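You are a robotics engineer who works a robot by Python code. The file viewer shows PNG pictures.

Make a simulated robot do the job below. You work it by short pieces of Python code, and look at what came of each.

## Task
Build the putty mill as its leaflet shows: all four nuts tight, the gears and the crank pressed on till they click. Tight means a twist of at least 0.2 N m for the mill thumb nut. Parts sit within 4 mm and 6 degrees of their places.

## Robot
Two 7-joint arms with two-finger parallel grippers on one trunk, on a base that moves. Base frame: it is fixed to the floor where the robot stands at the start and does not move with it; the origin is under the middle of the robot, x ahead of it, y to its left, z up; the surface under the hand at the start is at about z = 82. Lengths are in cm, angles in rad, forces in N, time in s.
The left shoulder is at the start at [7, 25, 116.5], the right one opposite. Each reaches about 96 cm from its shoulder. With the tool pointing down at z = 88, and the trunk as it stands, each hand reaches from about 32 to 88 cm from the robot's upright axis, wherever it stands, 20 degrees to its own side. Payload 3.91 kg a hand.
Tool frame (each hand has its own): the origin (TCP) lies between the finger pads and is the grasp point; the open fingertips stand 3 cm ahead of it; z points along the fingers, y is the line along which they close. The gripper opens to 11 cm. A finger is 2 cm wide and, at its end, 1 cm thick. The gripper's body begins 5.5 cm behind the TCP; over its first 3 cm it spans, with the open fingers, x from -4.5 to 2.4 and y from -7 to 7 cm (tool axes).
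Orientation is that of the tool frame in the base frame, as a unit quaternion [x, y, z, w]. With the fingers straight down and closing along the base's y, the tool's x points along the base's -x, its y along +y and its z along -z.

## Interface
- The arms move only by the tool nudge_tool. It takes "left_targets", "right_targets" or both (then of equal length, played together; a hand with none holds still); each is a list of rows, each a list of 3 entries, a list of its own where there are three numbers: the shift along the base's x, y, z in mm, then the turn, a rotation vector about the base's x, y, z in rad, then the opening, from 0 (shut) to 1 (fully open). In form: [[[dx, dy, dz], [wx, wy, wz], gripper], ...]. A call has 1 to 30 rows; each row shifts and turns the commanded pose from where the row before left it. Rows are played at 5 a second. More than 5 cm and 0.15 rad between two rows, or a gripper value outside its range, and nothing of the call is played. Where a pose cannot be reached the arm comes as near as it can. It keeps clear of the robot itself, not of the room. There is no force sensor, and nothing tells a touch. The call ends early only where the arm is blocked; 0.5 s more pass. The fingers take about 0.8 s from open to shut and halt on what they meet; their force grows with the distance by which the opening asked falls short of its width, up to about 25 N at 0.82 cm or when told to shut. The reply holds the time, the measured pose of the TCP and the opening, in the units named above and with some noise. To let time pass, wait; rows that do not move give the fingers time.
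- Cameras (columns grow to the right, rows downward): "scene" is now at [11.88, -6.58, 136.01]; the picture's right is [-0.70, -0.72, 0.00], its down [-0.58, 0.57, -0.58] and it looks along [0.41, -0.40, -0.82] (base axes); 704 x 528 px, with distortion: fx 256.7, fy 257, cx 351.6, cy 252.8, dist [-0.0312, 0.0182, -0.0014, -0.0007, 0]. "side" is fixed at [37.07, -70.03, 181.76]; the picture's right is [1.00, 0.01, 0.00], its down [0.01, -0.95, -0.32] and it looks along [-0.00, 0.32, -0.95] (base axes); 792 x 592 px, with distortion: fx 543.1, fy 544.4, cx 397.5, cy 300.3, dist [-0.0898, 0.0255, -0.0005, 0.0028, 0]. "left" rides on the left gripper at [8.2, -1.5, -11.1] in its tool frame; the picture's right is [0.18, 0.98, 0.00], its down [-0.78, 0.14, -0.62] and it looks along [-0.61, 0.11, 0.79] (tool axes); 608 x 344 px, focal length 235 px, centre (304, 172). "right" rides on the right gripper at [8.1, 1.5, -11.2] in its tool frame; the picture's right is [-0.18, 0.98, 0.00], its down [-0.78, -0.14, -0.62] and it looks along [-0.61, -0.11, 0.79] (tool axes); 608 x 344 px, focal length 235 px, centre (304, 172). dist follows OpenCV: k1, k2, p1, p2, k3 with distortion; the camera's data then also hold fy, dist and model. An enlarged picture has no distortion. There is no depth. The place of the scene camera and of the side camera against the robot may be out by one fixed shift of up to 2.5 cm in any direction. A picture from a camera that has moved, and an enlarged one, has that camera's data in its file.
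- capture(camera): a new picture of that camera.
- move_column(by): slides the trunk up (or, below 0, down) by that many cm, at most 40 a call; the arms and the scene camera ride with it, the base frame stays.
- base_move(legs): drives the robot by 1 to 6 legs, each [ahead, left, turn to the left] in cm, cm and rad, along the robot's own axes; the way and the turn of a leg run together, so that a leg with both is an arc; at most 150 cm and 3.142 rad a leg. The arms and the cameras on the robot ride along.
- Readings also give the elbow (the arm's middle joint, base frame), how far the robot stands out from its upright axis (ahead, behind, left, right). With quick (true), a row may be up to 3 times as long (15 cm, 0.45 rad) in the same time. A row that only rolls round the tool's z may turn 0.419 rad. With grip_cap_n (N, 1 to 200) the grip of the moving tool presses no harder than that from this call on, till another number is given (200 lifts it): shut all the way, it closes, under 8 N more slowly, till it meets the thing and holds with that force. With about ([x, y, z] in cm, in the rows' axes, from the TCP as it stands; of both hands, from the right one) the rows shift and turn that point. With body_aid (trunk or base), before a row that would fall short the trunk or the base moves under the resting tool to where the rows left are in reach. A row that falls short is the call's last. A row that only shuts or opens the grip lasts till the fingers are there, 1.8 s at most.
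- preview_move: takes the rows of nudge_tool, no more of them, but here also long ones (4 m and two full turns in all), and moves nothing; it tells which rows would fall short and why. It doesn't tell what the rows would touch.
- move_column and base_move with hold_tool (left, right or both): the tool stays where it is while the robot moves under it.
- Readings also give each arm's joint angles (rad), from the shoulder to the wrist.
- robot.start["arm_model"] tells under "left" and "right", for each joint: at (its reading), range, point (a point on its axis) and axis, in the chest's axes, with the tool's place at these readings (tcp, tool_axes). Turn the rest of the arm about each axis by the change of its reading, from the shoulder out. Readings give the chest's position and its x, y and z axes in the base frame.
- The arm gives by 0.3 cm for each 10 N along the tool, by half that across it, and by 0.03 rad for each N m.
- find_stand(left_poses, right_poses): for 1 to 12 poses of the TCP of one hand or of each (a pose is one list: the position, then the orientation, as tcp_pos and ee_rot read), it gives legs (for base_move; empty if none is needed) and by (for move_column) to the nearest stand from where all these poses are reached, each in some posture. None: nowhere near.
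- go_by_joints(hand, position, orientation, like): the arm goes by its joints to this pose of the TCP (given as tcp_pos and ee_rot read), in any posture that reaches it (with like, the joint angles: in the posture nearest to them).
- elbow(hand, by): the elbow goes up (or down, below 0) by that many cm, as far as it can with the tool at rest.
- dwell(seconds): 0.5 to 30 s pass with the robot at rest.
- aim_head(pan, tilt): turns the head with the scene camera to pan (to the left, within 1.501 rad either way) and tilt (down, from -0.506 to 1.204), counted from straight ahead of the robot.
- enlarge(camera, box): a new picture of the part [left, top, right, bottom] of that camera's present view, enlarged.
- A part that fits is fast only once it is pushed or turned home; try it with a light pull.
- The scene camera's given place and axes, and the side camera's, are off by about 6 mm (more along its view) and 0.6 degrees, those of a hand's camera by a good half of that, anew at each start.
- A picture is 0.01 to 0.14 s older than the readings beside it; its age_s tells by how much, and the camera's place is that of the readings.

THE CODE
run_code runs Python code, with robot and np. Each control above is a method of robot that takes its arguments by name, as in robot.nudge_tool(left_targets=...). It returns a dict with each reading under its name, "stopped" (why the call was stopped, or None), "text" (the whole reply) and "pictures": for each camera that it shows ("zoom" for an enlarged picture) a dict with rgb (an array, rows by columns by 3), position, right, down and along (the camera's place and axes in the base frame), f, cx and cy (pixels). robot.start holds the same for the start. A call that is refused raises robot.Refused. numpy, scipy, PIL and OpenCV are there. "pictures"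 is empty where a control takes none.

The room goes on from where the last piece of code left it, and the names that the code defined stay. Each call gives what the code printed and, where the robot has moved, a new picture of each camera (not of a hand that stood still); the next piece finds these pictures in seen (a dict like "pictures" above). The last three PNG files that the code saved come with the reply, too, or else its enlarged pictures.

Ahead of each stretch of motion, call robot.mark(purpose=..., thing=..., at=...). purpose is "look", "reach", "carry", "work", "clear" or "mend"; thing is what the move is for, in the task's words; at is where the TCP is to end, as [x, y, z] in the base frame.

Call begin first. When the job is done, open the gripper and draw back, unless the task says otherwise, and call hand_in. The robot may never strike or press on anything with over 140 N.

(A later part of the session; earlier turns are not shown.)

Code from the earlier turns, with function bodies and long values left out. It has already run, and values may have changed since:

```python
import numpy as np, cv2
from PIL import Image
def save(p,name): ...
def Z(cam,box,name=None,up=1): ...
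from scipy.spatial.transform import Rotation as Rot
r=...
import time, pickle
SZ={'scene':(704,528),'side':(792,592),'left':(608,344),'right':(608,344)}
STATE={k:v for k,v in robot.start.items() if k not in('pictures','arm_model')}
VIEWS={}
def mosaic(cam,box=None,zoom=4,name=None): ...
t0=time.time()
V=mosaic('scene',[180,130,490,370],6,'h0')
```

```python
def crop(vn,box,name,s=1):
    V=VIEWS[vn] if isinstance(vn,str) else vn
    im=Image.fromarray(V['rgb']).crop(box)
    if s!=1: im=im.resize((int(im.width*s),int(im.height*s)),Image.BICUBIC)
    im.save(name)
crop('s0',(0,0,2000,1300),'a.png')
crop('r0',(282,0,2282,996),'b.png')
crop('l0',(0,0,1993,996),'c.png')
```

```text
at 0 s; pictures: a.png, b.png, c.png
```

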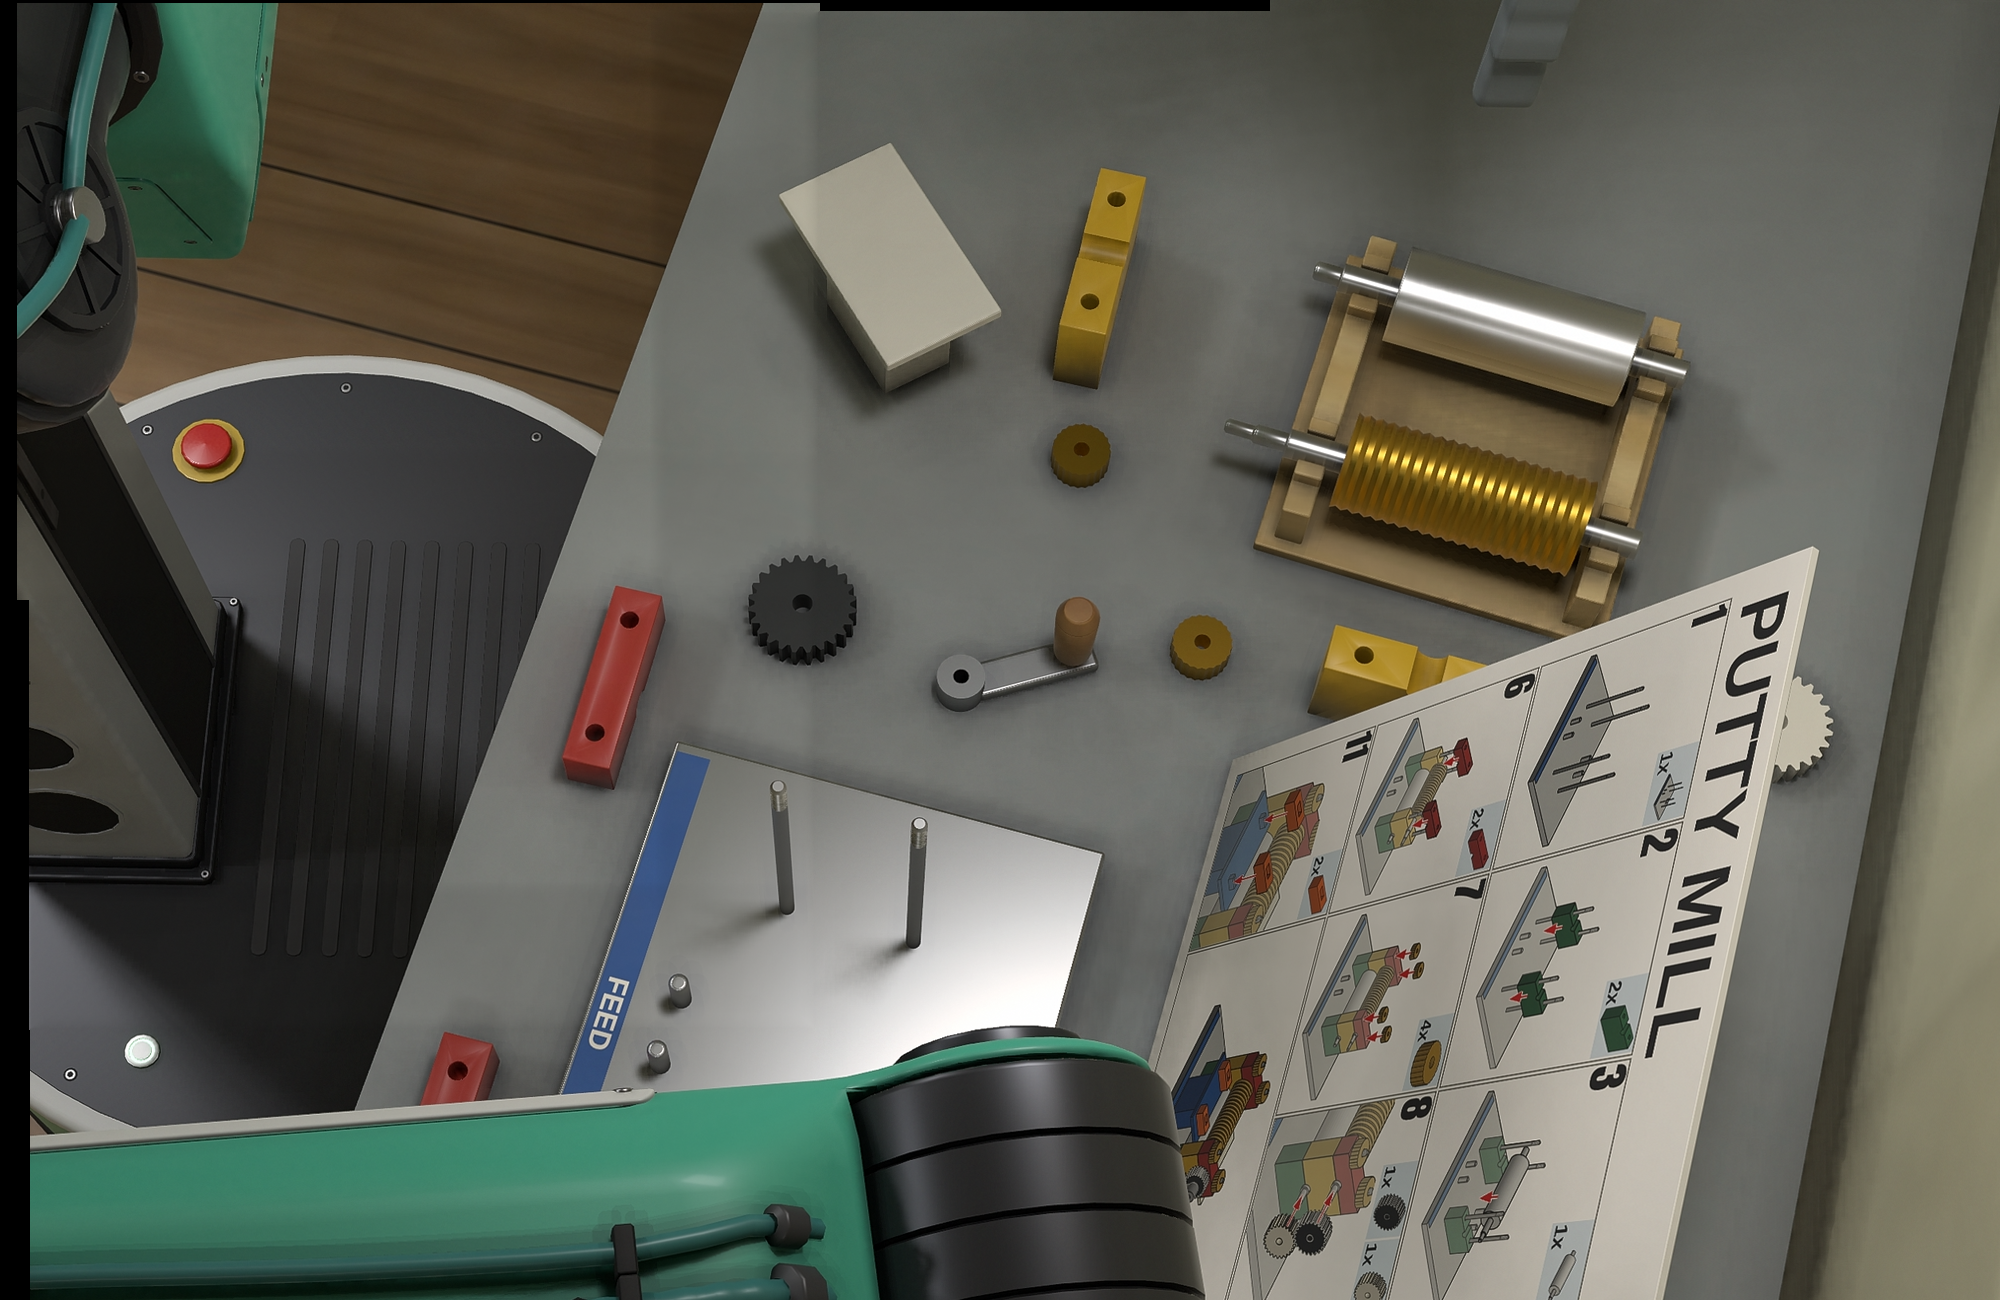

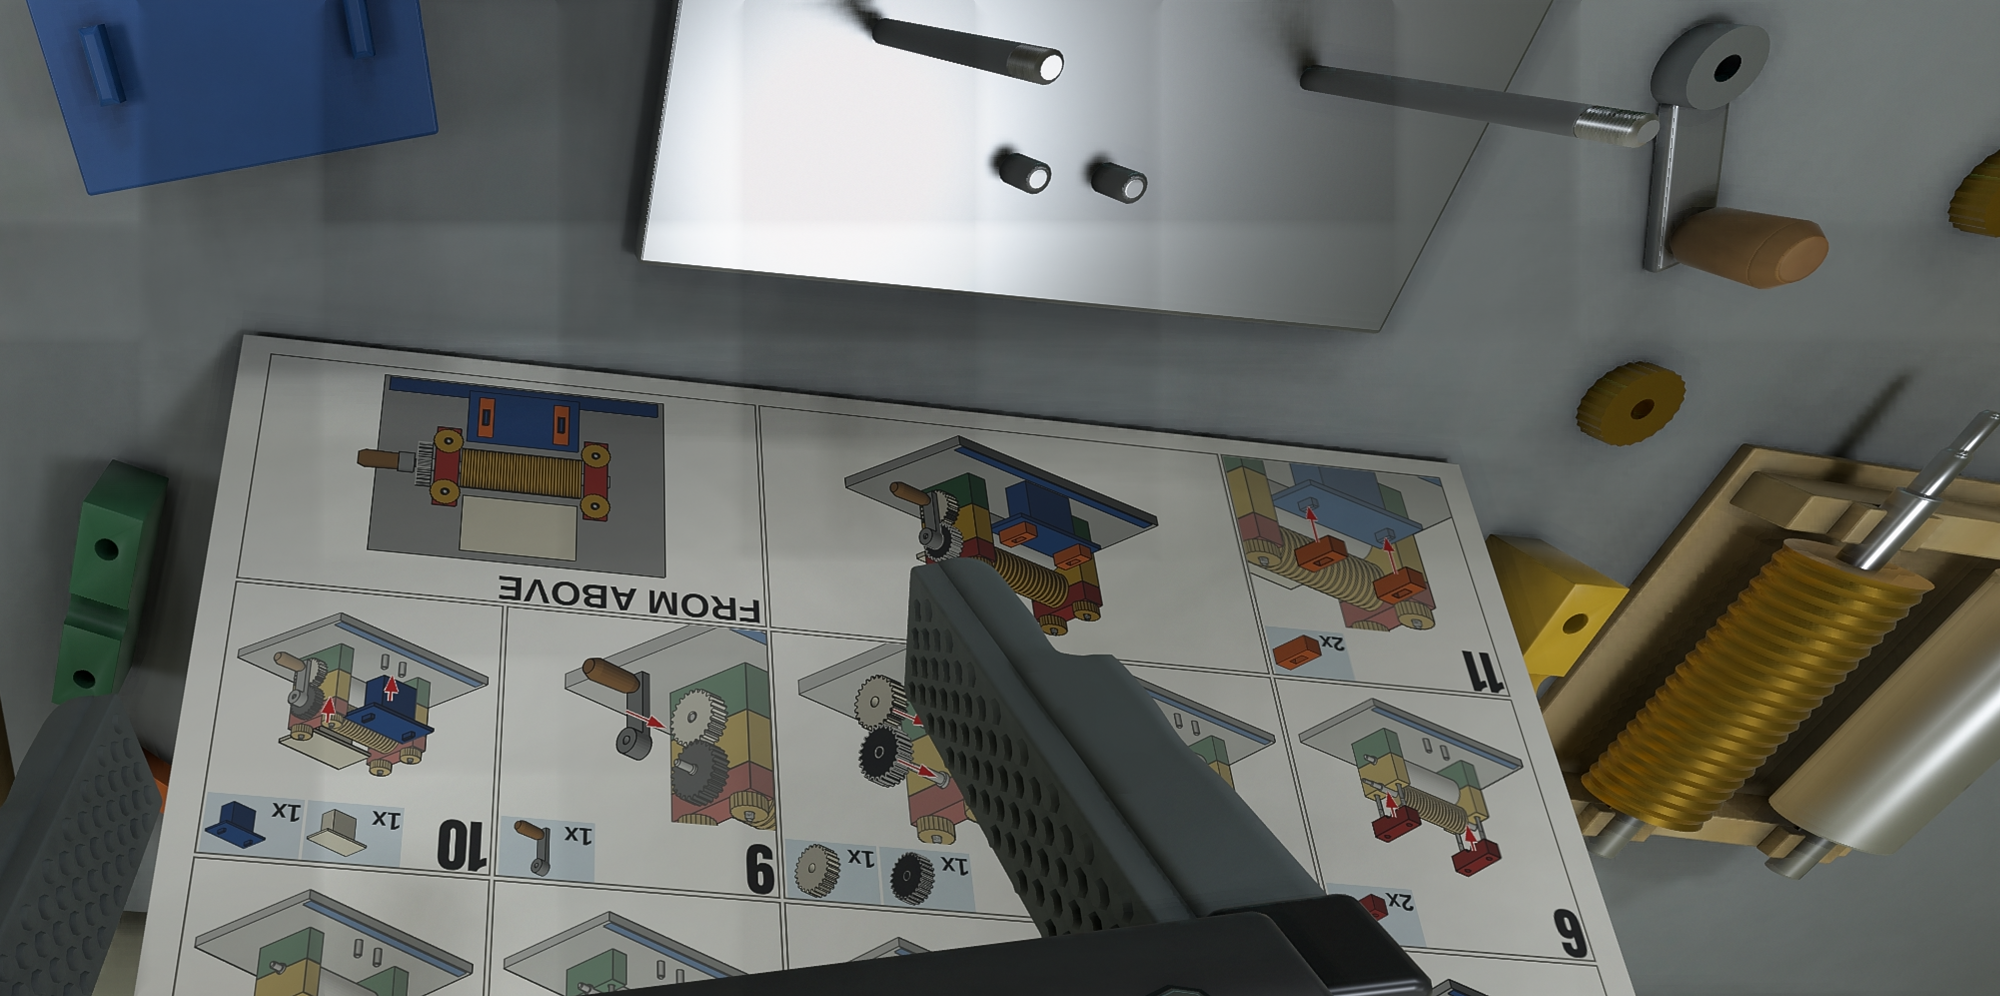

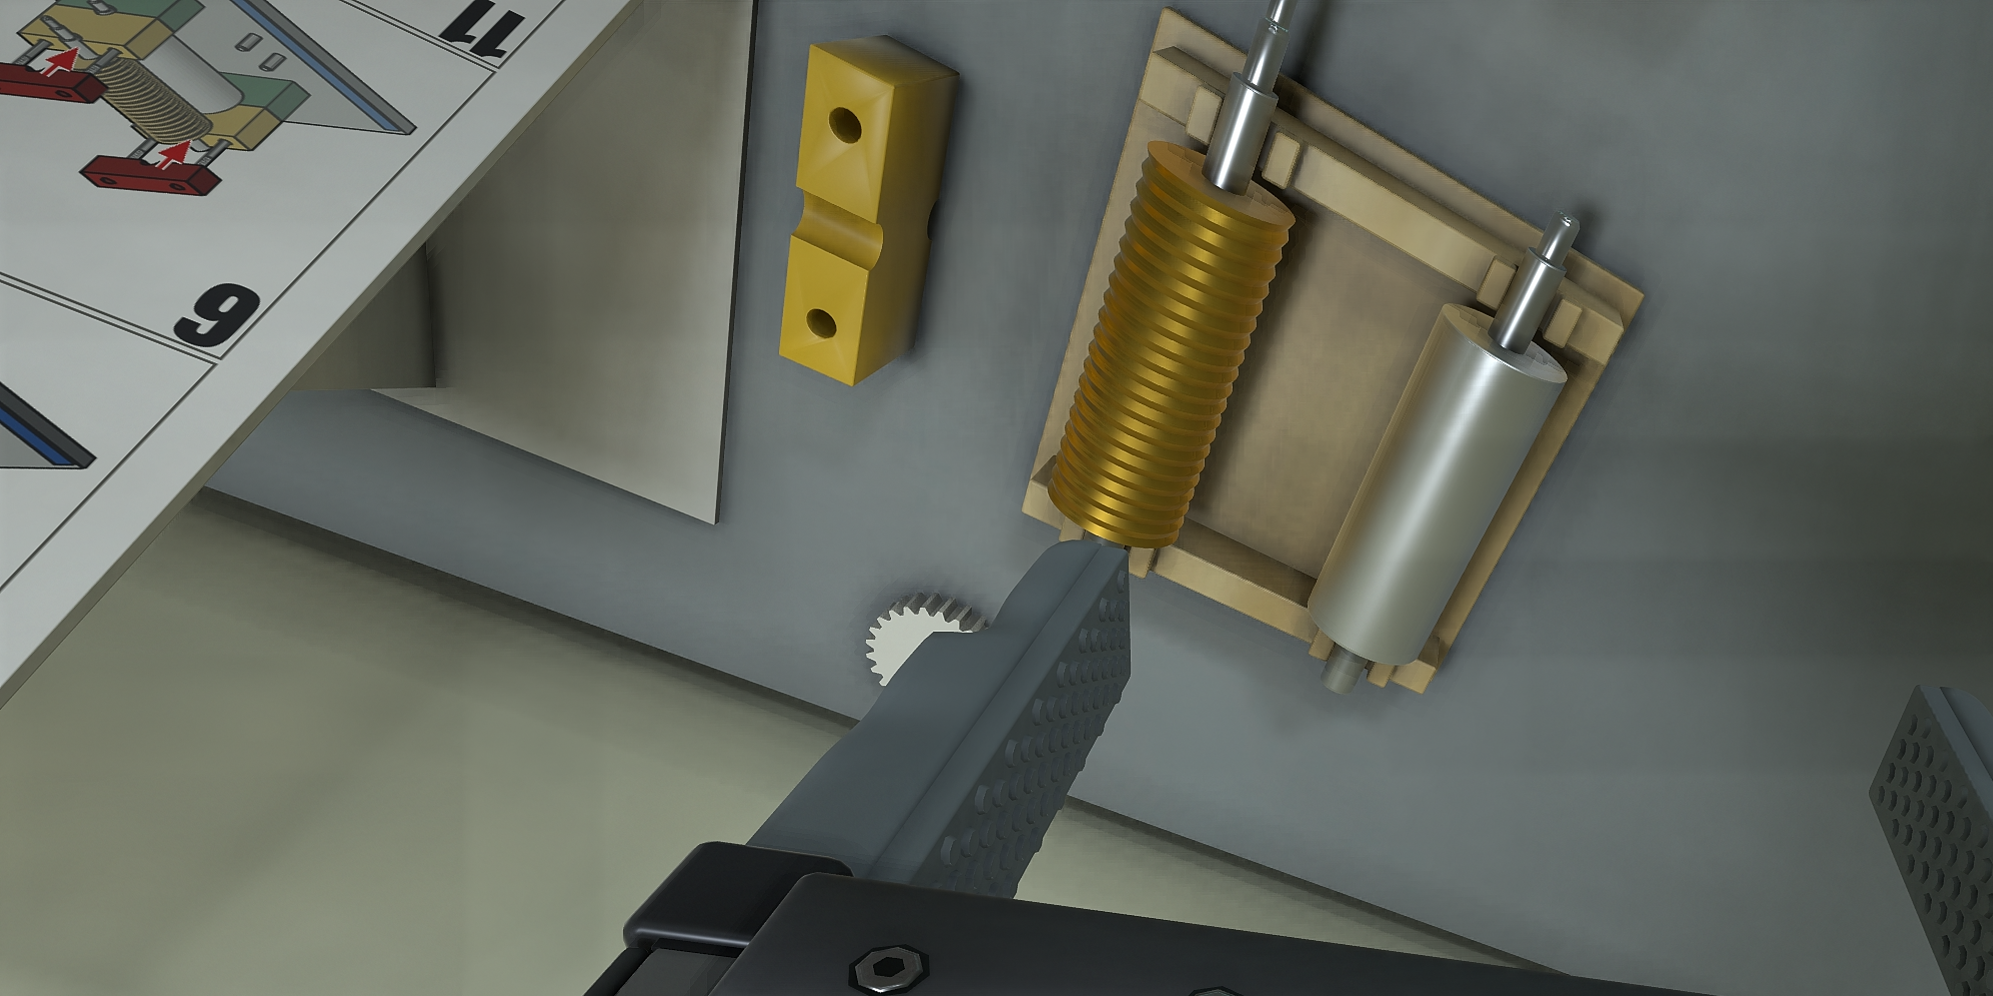

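```python
crop('s0',(0,1300,1900,2362),'a.png')
```

```text
at 0 s; pictures: a.png
```

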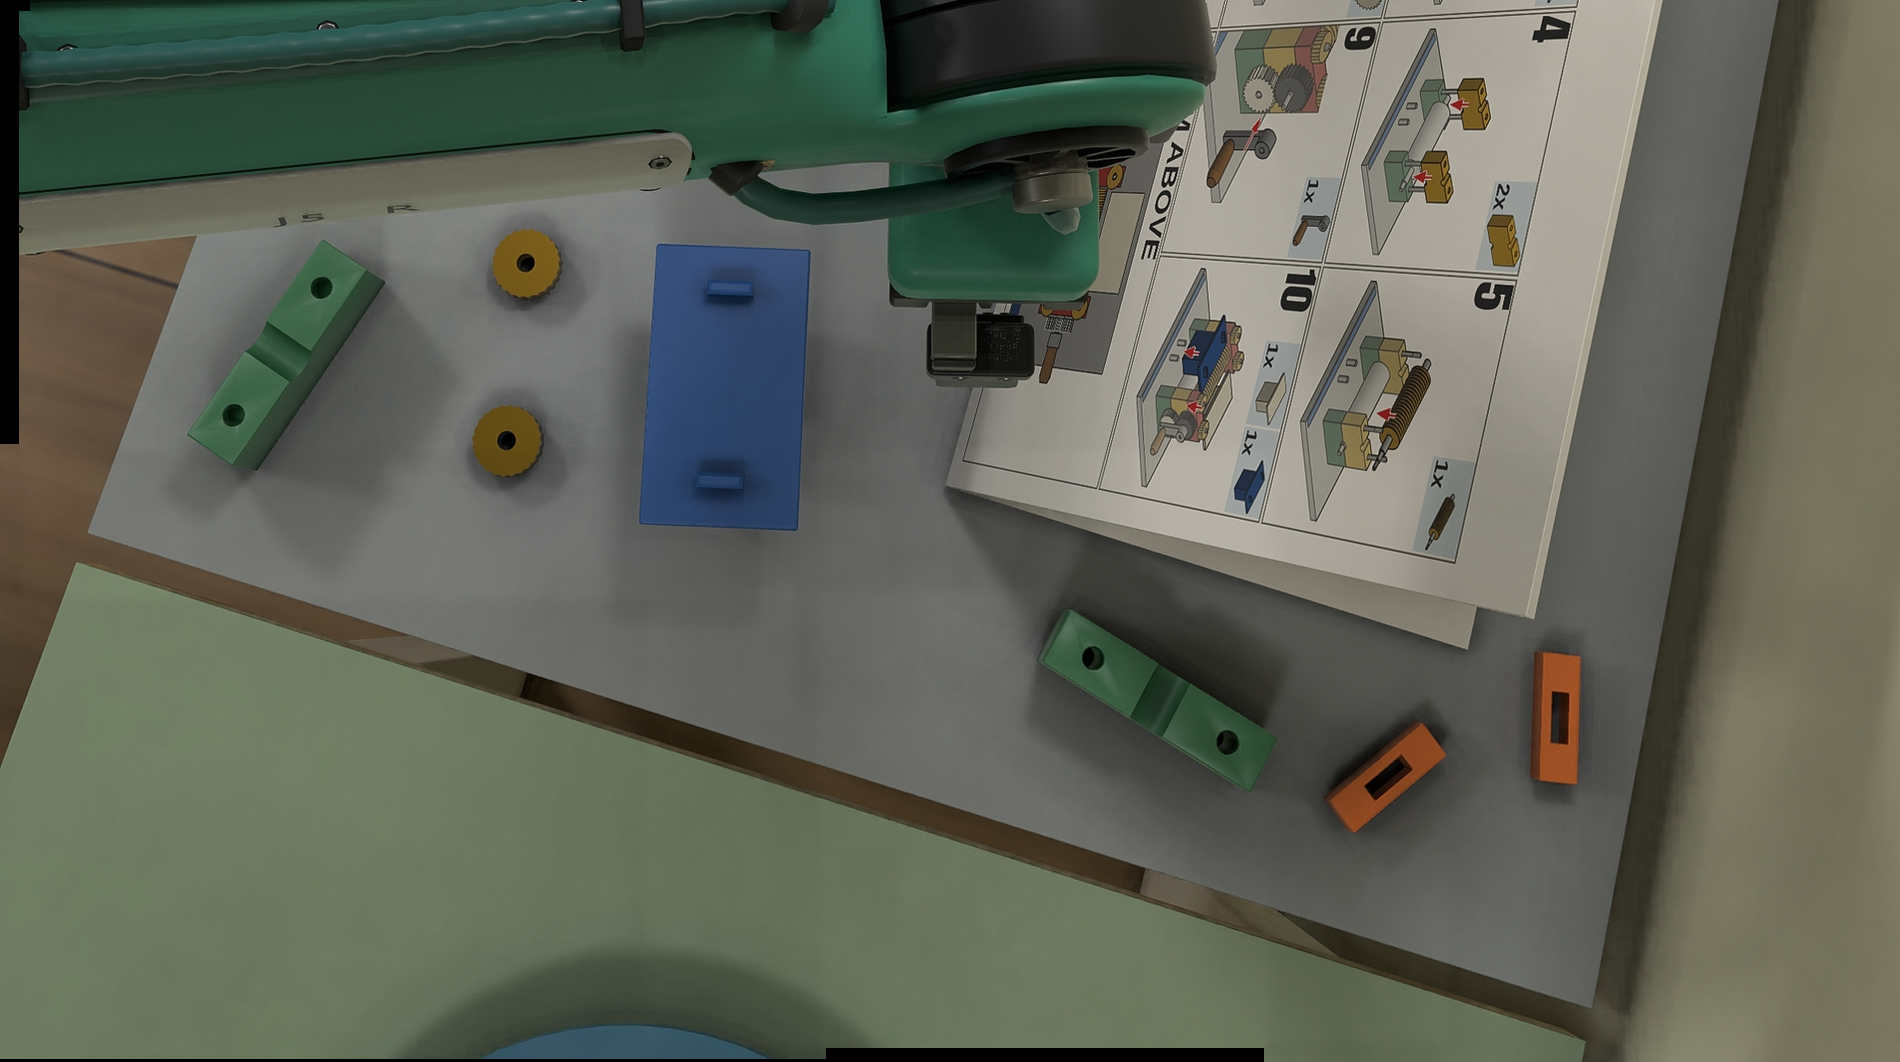

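```python
from scipy.optimize import least_squares
OBS={}
def add(vn,d,off=(0,0),s=1,sig=1.5):
    for k,(u,v) in d.items(): OBS[(vn,k)]=(u/s+off[0],v/s+off[1],sig)
add('s0',dict(LF=(778,787),LB=(919,824),PF1=(678,982),PF2=(656,1049),CLF=(678,744),CLB=(1102,854),gK=(802,603),crank=(961,677),nA=(1081,449),nB=(1202,641),
 Y1a=(1116,199),Y1b=(1089,301),Y2a=(1364,655),WTa=(891,143),WTb=(780,195),WTc=(888,366),WTd=(1000,311),lfBL=(1232,760),lfBR=(946,1786),lfTL=(1812,547),lfTR=(1528,1917),
 R1a=(629,620),R1b=(595,732),R2a=(457,1071),G1a=(321,1587),G1b=(233,1715),nC=(526,1562),nD=(506,1740),BTa=(657,1544),BTb=(810,1550),BTc=(797,1829),BTd=(640,1823),G2a=(1092,1957),G2b=(1227,2042),
 knob=(1078,611),stR=(1467,1949)))
add('h0',dict(LF=(1130,619),LB=(1055,524),RB=(1327,410),RF=(1410,492),PB1=(1111,599),PB2=(1163,575),CLB=(867,669),CRB=(1304,477),gK=(862,1013),crank=(816,854),nA=(522,943),nB=(634,740),nD=(1712,528),
 Y1a=(230,1060),Y1b=(375,990),Y2a=(576,590),Y2b=(537,513),gW=(408,430),WTa=(316,1276),WTb=(474,1326),WTc=(600,1049),WTd=(459,1011),BTb=(1472,407),BTa=(1566,458),BTc=(1590,315),BTd=(1682,369),G2a=(1458,222),lfBL=(714,667),lfBR=(1454,366),
 knob=(706,764),stL=(573,411),rkA=(511,784),rkB=(143,921)))
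add('r0',dict(RB=(1051,66),LB=(1647,129),PB2=(1038,178),PB1=(1134,187),CRB=(642,260),CLB=(1380,330),crank=(1727,68),nB=(1642,408),Y2a=(1575,623),G2a=(106,549),G2b=(84,678),BTc=(89,193),BTb=(437,130),lfBR=(243,335),lfBL=(1459,465),knob=(1802,257),rkA=(1745,446)),off=(282,0))
add('l0',dict(Y2a=(845,125),Y2b=(821,323),stL=(716,522),rkA=(1166,9),rkB=(1642,295)))
CAL={c:np.zeros(6) for c in SZ}; VD={}; PTS={}
def campose(V,cal=None,vd=None):
    cal=CAL[V['cam']] if cal is None else cal
    R=np.stack([V['right'],V['down'],V['along']],1); U,_,Vt=np.linalg.svd(R); R=U@Vt
    t=V['position']+R@cal[:3]; R=R@Rot.from_rotvec(cal[3:]).as_matrix()
    if vd is not None: t=t+vd[:3]; R=Rot.from_rotvec(vd[3:]).as_matrix()@R
    return R,t
def getV(vn): return (VIEWS[vn],VD.get(vn)) if isinstance(vn,str) else (vn,None)
def ray(vn,u,v):
    V,vd=getV(vn); R,t=campose(V,vd=vd); d=R@np.array([(u-V['cx'])/V['f'],(v-V['cy'])/V['f'],1]); return t,d/np.linalg.norm(d)
def hit(vn,u,v,z):
    t,d=ray(vn,u,v); return t+d*(z-t[2])/d[2]
def proj(vn,X):
    V,vd=getV(vn); R,t=campose(V,vd=vd); c=(np.asarray(X,float)-t)@R
    return np.stack([V['cx']+V['f']*c[...,0]/c[...,2],V['cy']+V['f']*c[...,1]/c[...,2]],-1)
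def tri(obs):
    A=np.zeros((3,3)); b=np.zeros(3)
    for vn,u,v in obs:
        t,d=ray(vn,u,v); P=np.eye(3)-np.outer(d,d); A+=P; b+=P@t
    return np.linalg.solve(A,b)
PRI={'scene':[1.5]*3+[0.012]*3,'side':[1.5]*3+[0.012]*3,'left':[0.3]*3+[0.006]*3,'right':[0.3]*3+[0.006]*3}
SAMEZ=[['LF','LB','RF','RB'],['PF1','PF2','PB1','PB2'],['CLF','CLB','CRB','CRF'],['nA','nB','nC','nD'],['Y1a','Y1b','Y2a','Y2b'],['G1a','G1b','G2a','G2b'],['WTa','WTb','WTc','WTd'],['BTa','BTb','BTc','BTd'],['gK','gW'],['R1a','R1b','R2a','R2b'],['lfBL','lfBR']]
EXTRA=[]
def BA(verbose=True,sp=0.03,sr=0.001):
    cnt={}
    for (vn,k) in OBS: cnt.setdefault(k,[]).append(vn)
    names=[k for k in cnt if len(cnt[k])>1]
    vns=sorted({vn for vn,k in OBS}); cams=list(SZ)
    for k in names:
        if k not in PTS: PTS[k]=tri([(vn,*OBS[(vn,k)][:2]) for vn in cnt[k]])
    x0=np.concatenate([CAL[c] for c in cams]+[VD.get(v,np.zeros(6)) for v in vns]+[PTS[k] for k in names])
    idx={k:i for i,k in enumerate(names)}
    per={vn:[k for (v,k) in OBS if v==vn and k in idx] for vn in vns}
    uv={vn:np.array([OBS[(vn,k)] for k in per[vn]]).reshape(-1,3) for vn in vns}
    def un(x): return {c:x[6*i:6*i+6] for i,c in enumerate(cams)},{v:x[24+6*i:30+6*i] for i,v in enumerate(vns)},x[24+6*len(vns):].reshape(-1,3)
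    def res(x,detail=False):
        cal,vd,P=un(x); out=[]; det={}
        for vn in vns:
            V=VIEWS[vn]; R,t=campose(V,cal[V['cam']],vd[vn]); c=(P[[idx[k] for k in per[vn]]]-t)@R
            e=np.stack([V['cx']+V['f']*c[:,0]/c[:,2],V['cy']+V['f']*c[:,1]/c[:,2]],1)-uv[vn][:,:2]
            det[vn]=e; out.append((e/uv[vn][:,2:3]).ravel())
            out.append(vd[vn]/(np.array([sp]*3+[sr]*3) if V['cam']!='side' else 1e-4))
        for c in cams: out.append(cal[c]/PRI[c])
        for g in SAMEZ:
            z=np.array([P[idx[k],2] for k in g if k in idx])
            if len(z)>1: out.append((z-z.mean())/0.02)
        D={k:P[idx[k]] for k in names}
        for fn in EXTRA: out.append(np.atleast_1d(fn(D,cal,vd)))
        return det if detail else np.concatenate(out)
    s=least_squares(res,x0,loss='soft_l1',f_scale=2,x_scale='jac')
    cal,vd,P=un(s.x); CAL.update(cal); VD.update(vd)
    for k in names: PTS[k]=P[idx[k]].copy()
    sd=np.sqrt(np.diag(np.linalg.inv(s.jac.T@s.jac))); sc,_,sP=un(sd)
    if verbose:
        for c in cams: print(c,np.round(cal[c][:3],3),np.round(cal[c][3:]*1000,1),'sd',np.round(sc[c][:3],2),np.round(sc[c][3:]*1000,1))
        det=res(s.x,True)
        for vn in vns:
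            e=np.linalg.norm(det[vn],axis=1)
            print(vn,'rms %.2f'%np.sqrt((e**2).mean()),[(k,round(x,1)) for k,x in zip(per[vn],e) if x>3.5],np.round(vd[vn][:3],3),np.round(vd[vn][3:]*1000,1))
    return {k:sP[idx[k]] for k in names}
sd=BA()
for k in PTS: print(k,np.round(PTS[k],2),np.round(sd[k],2))
```

```text
scene [-0.667  0.902 -0.496] [1.4 9.3 3.3] sd [0.35 0.38 0.37] [4.  3.7 3.8]
side [-0.588 -0.653  0.914] [ 1.7 -0.9 -2.5] sd [0.45 0.41 0.64] [3.6 4.4 4.4]
left [-0.056  0.171 -0.062] [-2.6 -3.  -2.9] sd [0.28 0.26 0.24] [5.6 5.2 5.2]
right [-0.054 -0.122  0.06 ] [-0.8  2.5 -2.3] sd [0.29 0.25 0.23] [3.7 3.5 3.9]
h0 rms 1.26 [('BTa', np.float64(5.3))] [-0.  0. -0.] [-0.   0.  -0.1]
l0 rms 0.29 [] [ 0.001 -0.     0.001] [-0.1 -0.1  0. ]
r0 rms 0.58 [] [-0.001 -0.    -0.001] [ 0.  -0.   0.1]
s0 rms 0.82 [] [-0.  0. -0.] [0. 0. 0.]
LF [ 32.96 -31.94  94.82] [0.25 0.25 0.33]
LB [ 37.96 -33.26  94.82] [0.25 0.24 0.33]
CLB [ 45.47 -29.39  82.74] [0.27 0.25 0.42]
gK [ 33.24 -18.39  82.58] [0.28 0.29 0.43]
crank [ 39.82 -21.66  82.64] [0.27 0.27 0.43]
nA [ 44.88 -10.89  82.45] [0.3  0.33 0.43]
nB [ 49.74 -19.84  82.45] [0.29 0.28 0.43]
Y1a [46.22 -0.7  85.63] [0.32 0.39 0.4 ]
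Y1b [45.02 -5.73 85.63] [0.3  0.35 0.4 ]
Y2a [ 55.72 -21.92  85.62] [0.31 0.27 0.4 ]
WTa [36.63  0.76 87.23] [0.31 0.4  0.4 ]
WTb [31.94 -1.9  87.22] [0.3  0.38 0.4 ]
WTc [ 36.64 -10.    87.23] [0.29 0.33 0.39]
WTd [41.22 -7.35 87.23] [0.3  0.34 0.39]
lfBL [ 50.91 -24.88  81.91] [0.29 0.27 0.44]
lfBR [ 39.48 -65.18  81.9 ] [0.28 0.36 0.44]
nD [ 23.66 -63.9   82.46] [0.31 0.36 0.43]
BTa [ 29.24 -57.48  87.3 ] [0.28 0.32 0.4 ]
BTb [ 34.49 -57.57  87.28] [0.26 0.31 0.39]
BTc [ 34.26 -66.88  87.29] [0.28 0.37 0.39]
BTd [ 28.97 -66.76  87.29] [0.29 0.37 0.39]
G2a [ 44.37 -70.84  85.35] [0.29 0.4  0.42]
G2b [ 48.87 -73.44  85.35] [0.31 0.43 0.42]
knob [ 44.37 -20.24  85.85] [0.28 0.28 0.4 ]
RB [ 34.78 -45.18  94.82] [0.25 0.25 0.33]
PB1 [ 39.5  -38.66  84.78] [0.26 0.25 0.41]
PB2 [ 38.81 -41.34  84.78] [0.26 0.25 0.41]
CRB [ 39.36 -52.31  82.74] [0.26 0.29 0.42]
Y2b [ 60.71 -23.34  85.63] [0.34 0.28 0.4 ]
stL [ 69.47 -30.17  81.46] [0.5  0.34 0.55]
rkA [ 52.2  -14.95  81.52] [0.31 0.3  0.44]
rkB [56.69 -0.76 81.88] [0.34 0.39 0.49]
at 0 s; pictures: none, as the robot has not moved
```

```python
V=mosaic('scene',[240,70,430,140],4,'h0b')
V2=mosaic('side',[380,20,700,590],2,'s0b')
crop('h0b',(0,0,V['rgb'].shape[1],V['rgb'].shape[0]),'a.png'); save(V2,'b.png')
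for k,z in dict(G1a=85.35,G1b=85.35,nC=82.45,R1a=83.3,R1b=83.3,R2a=83.3,PF1=84.78,PF2=84.78,CLF=82.74,stR=81.5).items():
    print(k,np.round(hit('s0',*OBS[('s0',k)][:2],z),2))
print('RF',hit('h0',1410,492,94.82),'gW',hit('h0',408,430,82.58))
print('O1',hit('s0',1388,2077,82.6),'O2',hit('s0',1560,2018,82.6))
print('table corner',hit('s0',1592,2307,81.3),hit('s0',88,1833,81.3),hit('s0',1990,60,81.3),hit('s0',762,5,81.3))
```

```text
G1a [ 17.17 -58.91  85.35]
G1b [ 14.45 -63.35  85.35]
nC [ 24.02 -57.58  82.45]
R1a [ 26.2  -19.65  83.3 ]
R1b [ 25.05 -24.68  83.3 ]
R2a [ 20.41 -39.07  83.3 ]
PF1 [ 28.92 -35.81  84.78]
PF2 [ 28.18 -38.52  84.78]
CLF [ 28.37 -24.9   82.74]
stR [ 57.94 -70.41  81.5 ]
RF [ 29.794 -43.917  94.82 ] gW [ 72.933 -23.04   82.58 ]
O1 [ 54.745 -74.603  82.6  ] O2 [ 60.804 -72.605  82.6  ]
table corner [ 61.583 -81.839  81.3  ] [  8.689 -67.283  81.3  ] [86.23  10.415 81.3  ] [30.674 12.536 81.3  ]
at 0 s; pictures: a.png, b.png
```

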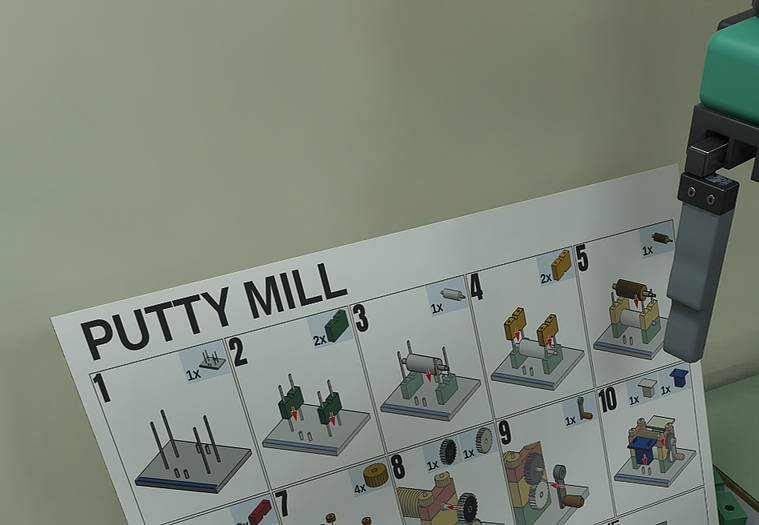

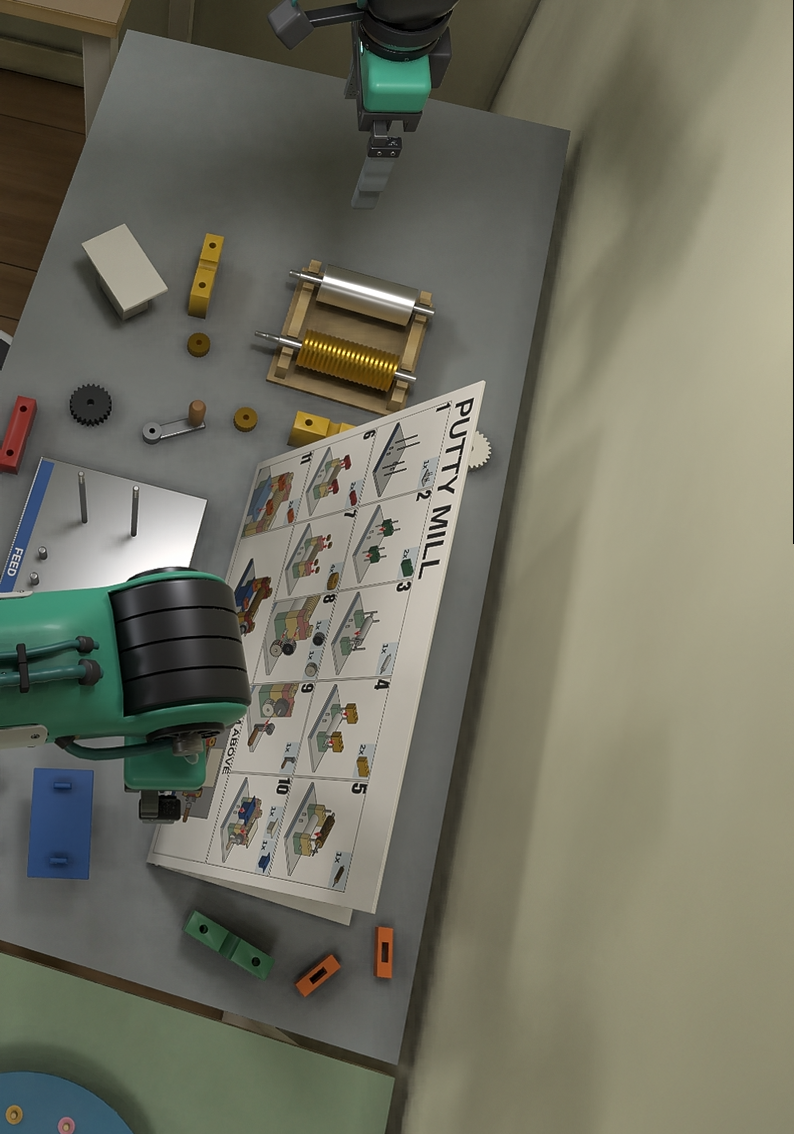

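```python
add('h0b',dict(lfTL=(51,318),lfTR=(677,164)),sig=1.0)
SAMEZ.append(['lfTL','lfTR'])
sd=BA(False)
print(PTS['lfTL'],PTS['lfTR'])
ang=np.deg2rad(-15.0)
def Rz(a): return Rot.from_rotvec([0,0,a]).as_matrix()
O=np.array([0,0,0.]); 
def T_(p): return np.round(Rz(ang).T@(np.array(p)),1)
P2=dict(PTS); P2.update(G1a=[17.17,-58.91,85.35],G1b=[14.45,-63.35,85.35],nC=[24.02,-57.58,82.45],R1a=[26.2,-19.65,83.3],R1b=[25.05,-24.68,83.3],R2a=[20.41,-39.07,83.3],gW=[72.93,-23.04,82.58],O1=[54.75,-74.6,82.6],O2=[60.8,-72.6,82.6],tc=[61.58,-81.84,81.3],tc2=[86.23,10.4,81.3],tf=[8.69,-67.28,81.3],stR=[57.94,-70.41,81.5],RF=[29.79,-43.92,94.82])
for k,v in P2.items(): print(k,T_(v),end='; ')
```

```text
[ 65.313 -28.963 107.804] [ 53.916 -69.257 107.802]
LF [ 40.1 -22.3  94.8]; LB [ 45.3 -22.3  94.8]; CLB [ 51.5 -16.6  82.7]; gK [36.9 -9.2 82.6]; crank [ 44.1 -10.6  82.6]; nA [46.2  1.1 82.5]; nB [53.2 -6.3 82.5]; Y1a [44.8 11.3 85.6]; Y1b [45.   6.1 85.6]; Y2a [59.5 -6.8 85.6]; WTa [35.2 10.2 87.2]; WTb [31.3  6.4 87.2]; WTc [38.  -0.2 87.2]; WTd [41.7  3.6 87.2]; lfBL [ 55.6 -10.9  81.9]; lfBR [ 55.  -52.7  81.9]; nD [ 39.4 -55.6  82.5]; BTa [ 43.1 -48.   87.3]; BTb [ 48.2 -46.7  87.3]; BTc [ 50.4 -55.7  87.3]; BTd [ 45.3 -57.   87.3]; G2a [ 61.2 -56.9  85.4]; G2b [ 66.2 -58.3  85.4]; knob [48.1 -8.1 85.9]; RB [ 45.3 -34.6  94.8]; PB1 [ 48.2 -27.1  84.8]; PB2 [ 48.2 -29.9  84.8]; CRB [ 51.6 -40.3  82.8]; Y2b [64.7 -6.8 85.6]; stL [ 74.9 -11.2  81.5]; rkA [54.3 -0.9 81.5]; rkB [55.  13.9 81.9]; lfTL [ 70.6 -11.1 107.8]; lfTR [ 70.  -52.9 107.8]; G1a [ 31.8 -52.5  85.4]; G1b [ 30.4 -57.5  85.4]; nC [ 38.1 -49.4  82.4]; R1a [ 30.4 -12.2  83.3]; R1b [ 30.6 -17.4  83.3]; R2a [ 29.8 -32.5  83.3]; gW [76.4 -3.4 82.6]; O1 [ 72.2 -57.9  82.6]; O2 [ 77.5 -54.4  82.6]; tc [ 80.7 -63.1  81.3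]; tc2 [80.6 32.4 81.3]; tf [ 25.8 -62.7  81.3]; stR [ 74.2 -53.   81.5]; RF [ 40.1 -34.7  94.8];
at 0 s; pictures: none, as the robot has not moved
```

```python
from PIL import ImageDraw
def tool(h,st=None):
    st=STATE if st is None else st
    return Rot.from_quat(st[h+'_ee_rot']).as_matrix(),np.array(st[h+'_tcp_pos'],float)
def boxedges(lo,hi):
    import itertools
    C=np.array(list(itertools.product(*zip(lo,hi))),float)
    return [(C[i],C[j]) for i in range(8) for j in range(i+1,8) if (C[i]!=C[j]).sum()==1]
def overlay(vn,segs,name,box=None,s=1,pts=None):
    V,_=getV(vn); im=Image.fromarray(V['rgb'])
    if box is None: box=(0,0,im.width,im.height)
    box=[int(b) for b in box]
    im=im.crop(box); im=im.resize((int(im.width*s),int(im.height*s)),Image.BICUBIC); d=ImageDraw.Draw(im)
    f=lambda X:(proj(vn,X)-box[:2]+0.5)*s-0.5
    for sg,col in segs:
        q=f(np.array(sg)); d.line([tuple(x) for x in q],fill=col,width=1)
    for k,X in (pts or {}).items():
        u,v=f(X); d.line([u-4,v,u+4,v],fill='magenta'); d.line([u,v-4,u,v+4],fill='magenta'); d.text((u+5,v+3),k,fill='magenta')
    im.save(name)
GB=[((-4.5,-7,-8.5),(2.4,7,-5.5),'red'),((-3,-7,-13),(2.6,7,-8.5),'yellow'),((6.5,-3.5,-14.5),(11,0.5,-9.5),'cyan'),((-1,5.5,-5.5),(1,6.5,3),'blue'),((-1,-6.5,-5.5),(1,-5.5,3),'blue'),((-4,-4,-24),(4,4,-13),'white')]
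def gsegs(h):
    R,t=tool(h); S=[]
    for lo,hi,c in GB:
        for a,b in boxedges(lo,hi):
            if h=='right' and c=='cyan': a=a*[1,-1,1]; b=b*[1,-1,1]
            S.append(([R@a+t,R@b+t],c))
    return S
mosaic('side',[460,0,620,125],4.5,'sg'); overlay('sg',gsegs('left'),'a.png',s=1.2)
mosaic('scene',[0,0,220,240],3,'hg'); overlay('hg',gsegs('left'),'b.png',s=1.1)
mosaic('scene',[385,0,540,135],4,'hg2'); overlay('hg2',gsegs('right'),'c.png',s=1.3)
```

```text
Traceback (most recent call last):
  File "code12", line 29, in <module>
    mosaic('side',[460,0,620,125],4.5,'sg'); overlay('sg',gsegs('left'),'a.png',s=1.2)
    ~~~~~~^^^^^^^^^^^^^^^^^^^^^^^^^^^^^^^^^
  File "code6", line 17, in mosaic
    T.append(robot.enlarge(camera=cam,box=[int(round(x)),int(round(y)),min(W,int(round(x+tw))),min(H,int(round(y+th)))])['pictures']['zoom'])
             ~~~~~~~~~~~~~^^^^^^^^^^^^^^^^^^^^^^^^^^^^^^^^^^^^^^^^^^^^^^^^^^^^^^^^^^^^^^^^^^^^^^^^^^^^^^^^^^^^^^^^^^^^^^
Refused: -7 is not a number from 0 to 592
at 0 s; pictures: 086_zoom.png
```

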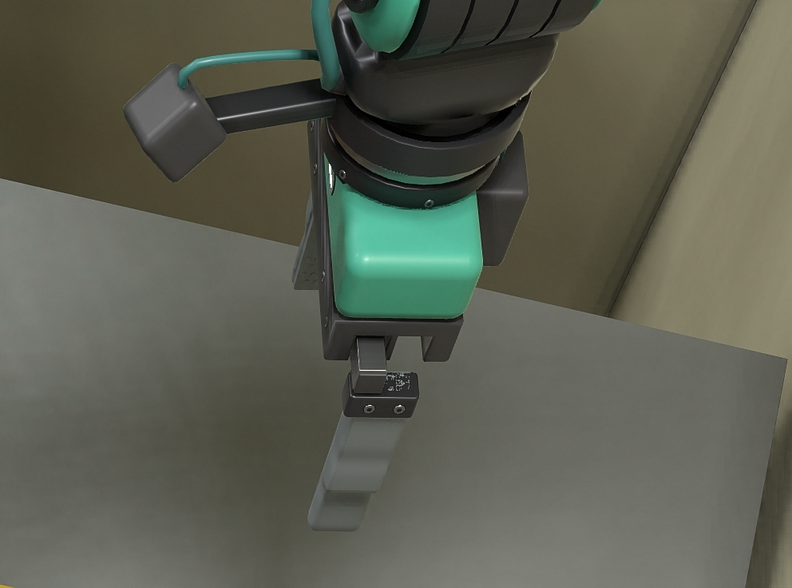

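```python
def mosaic(cam,box=None,zoom=4,name=None):
    W,H=SZ[cam]
    if box is None: box=[0,0,W,H]
    box=[max(0,box[0]),max(0,box[1]),min(W,box[2]),min(H,box[3])]
    tw,th=W/zoom,H/zoom
    def starts(a,b,t,M):
        if b-a<=t: return [np.clip((a+b-t)/2,0,M-t)]
        return np.linspace(a,b-t,int(np.ceil((b-a-t)/(t*0.92)))+1)
    T=[]
    for y in starts(box[1],box[3],th,H):
        for x in starts(box[0],box[2],tw,W):
            T.append(robot.enlarge(camera=cam,box=[int(round(x)),int(round(y)),min(W,int(round(x+tw))),min(H,int(round(y+th)))])['pictures']['zoom'])
    f=np.median([t['f'] for t in T])
    x0=min(-t['cx']/t['f'] for t in T); x1=max((t['rgb'].shape[1]-t['cx'])/t['f'] for t in T)
    y0=min(-t['cy']/t['f'] for t in T); y1=max((t['rgb'].shape[0]-t['cy'])/t['f'] for t in T)
    w,h=int((x1-x0)*f),int((y1-y0)*f); cx,cy=-x0*f,-y0*f
    acc=np.zeros((h,w,3),np.float32); wt=np.zeros((h,w),np.float32)
    for t in T:
        s=f/t['f']; M=np.array([[s,0,cx-s*t['cx']],[0,s,cy-s*t['cy']]])
        hh,ww=t['rgb'].shape[:2]
        m=np.minimum.outer(np.minimum(np.arange(hh),np.arange(hh)[::-1]),np.minimum(np.arange(ww),np.arange(ww)[::-1])).astype(np.float32).clip(0,15)+1e-3
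        mm=cv2.warpAffine(m,M,(w,h)); acc+=cv2.warpAffine(t['rgb'].astype(np.float32),M,(w,h),flags=cv2.INTER_CUBIC,borderMode=cv2.BORDER_REPLICATE)*mm[...,None]; wt+=mm
    V={k:np.array(T[0][k]) for k in('position','right','down','along')}
    V.update(rgb=(acc/np.maximum(wt,1e-6)[...,None]).clip(0,255).astype(np.uint8),f=f,cx=cx,cy=cy,cam=cam,state=dict(STATE))
    if name: VIEWS[name]=V
    return V
GB=[((-2.2,-6.3,-7.5),(2.2,6.3,-5.5),'red'),((-2.2,-7,-11),(2.2,7,-7.5),'yellow'),((-4.5,-2,-11),(-2.2,2,-7),'red'),((7.3,-3,-14.3),(10.8,0,-10.5),'cyan'),((-1,5.5,-5.5),(1,6.5,3),'blue'),((-1,-6.5,-5.5),(1,-5.5,3),'blue'),((-3.3,-3.3,-19),(3.3,3.3,-11),'white')]
mosaic('side',[460,0,620,125],4.5,'sg'); overlay('sg',gsegs('left'),'a.png',s=1.2)
mosaic('scene',[0,0,220,240],3,'hg'); overlay('hg',gsegs('left'),'b.png',s=1.1)
mosaic('scene',[385,0,540,130],4,'hg2'); overlay('hg2',gsegs('right'),'c.png',s=1.3)
```

```text
at 0 s; pictures: a.png, b.png, c.png
```

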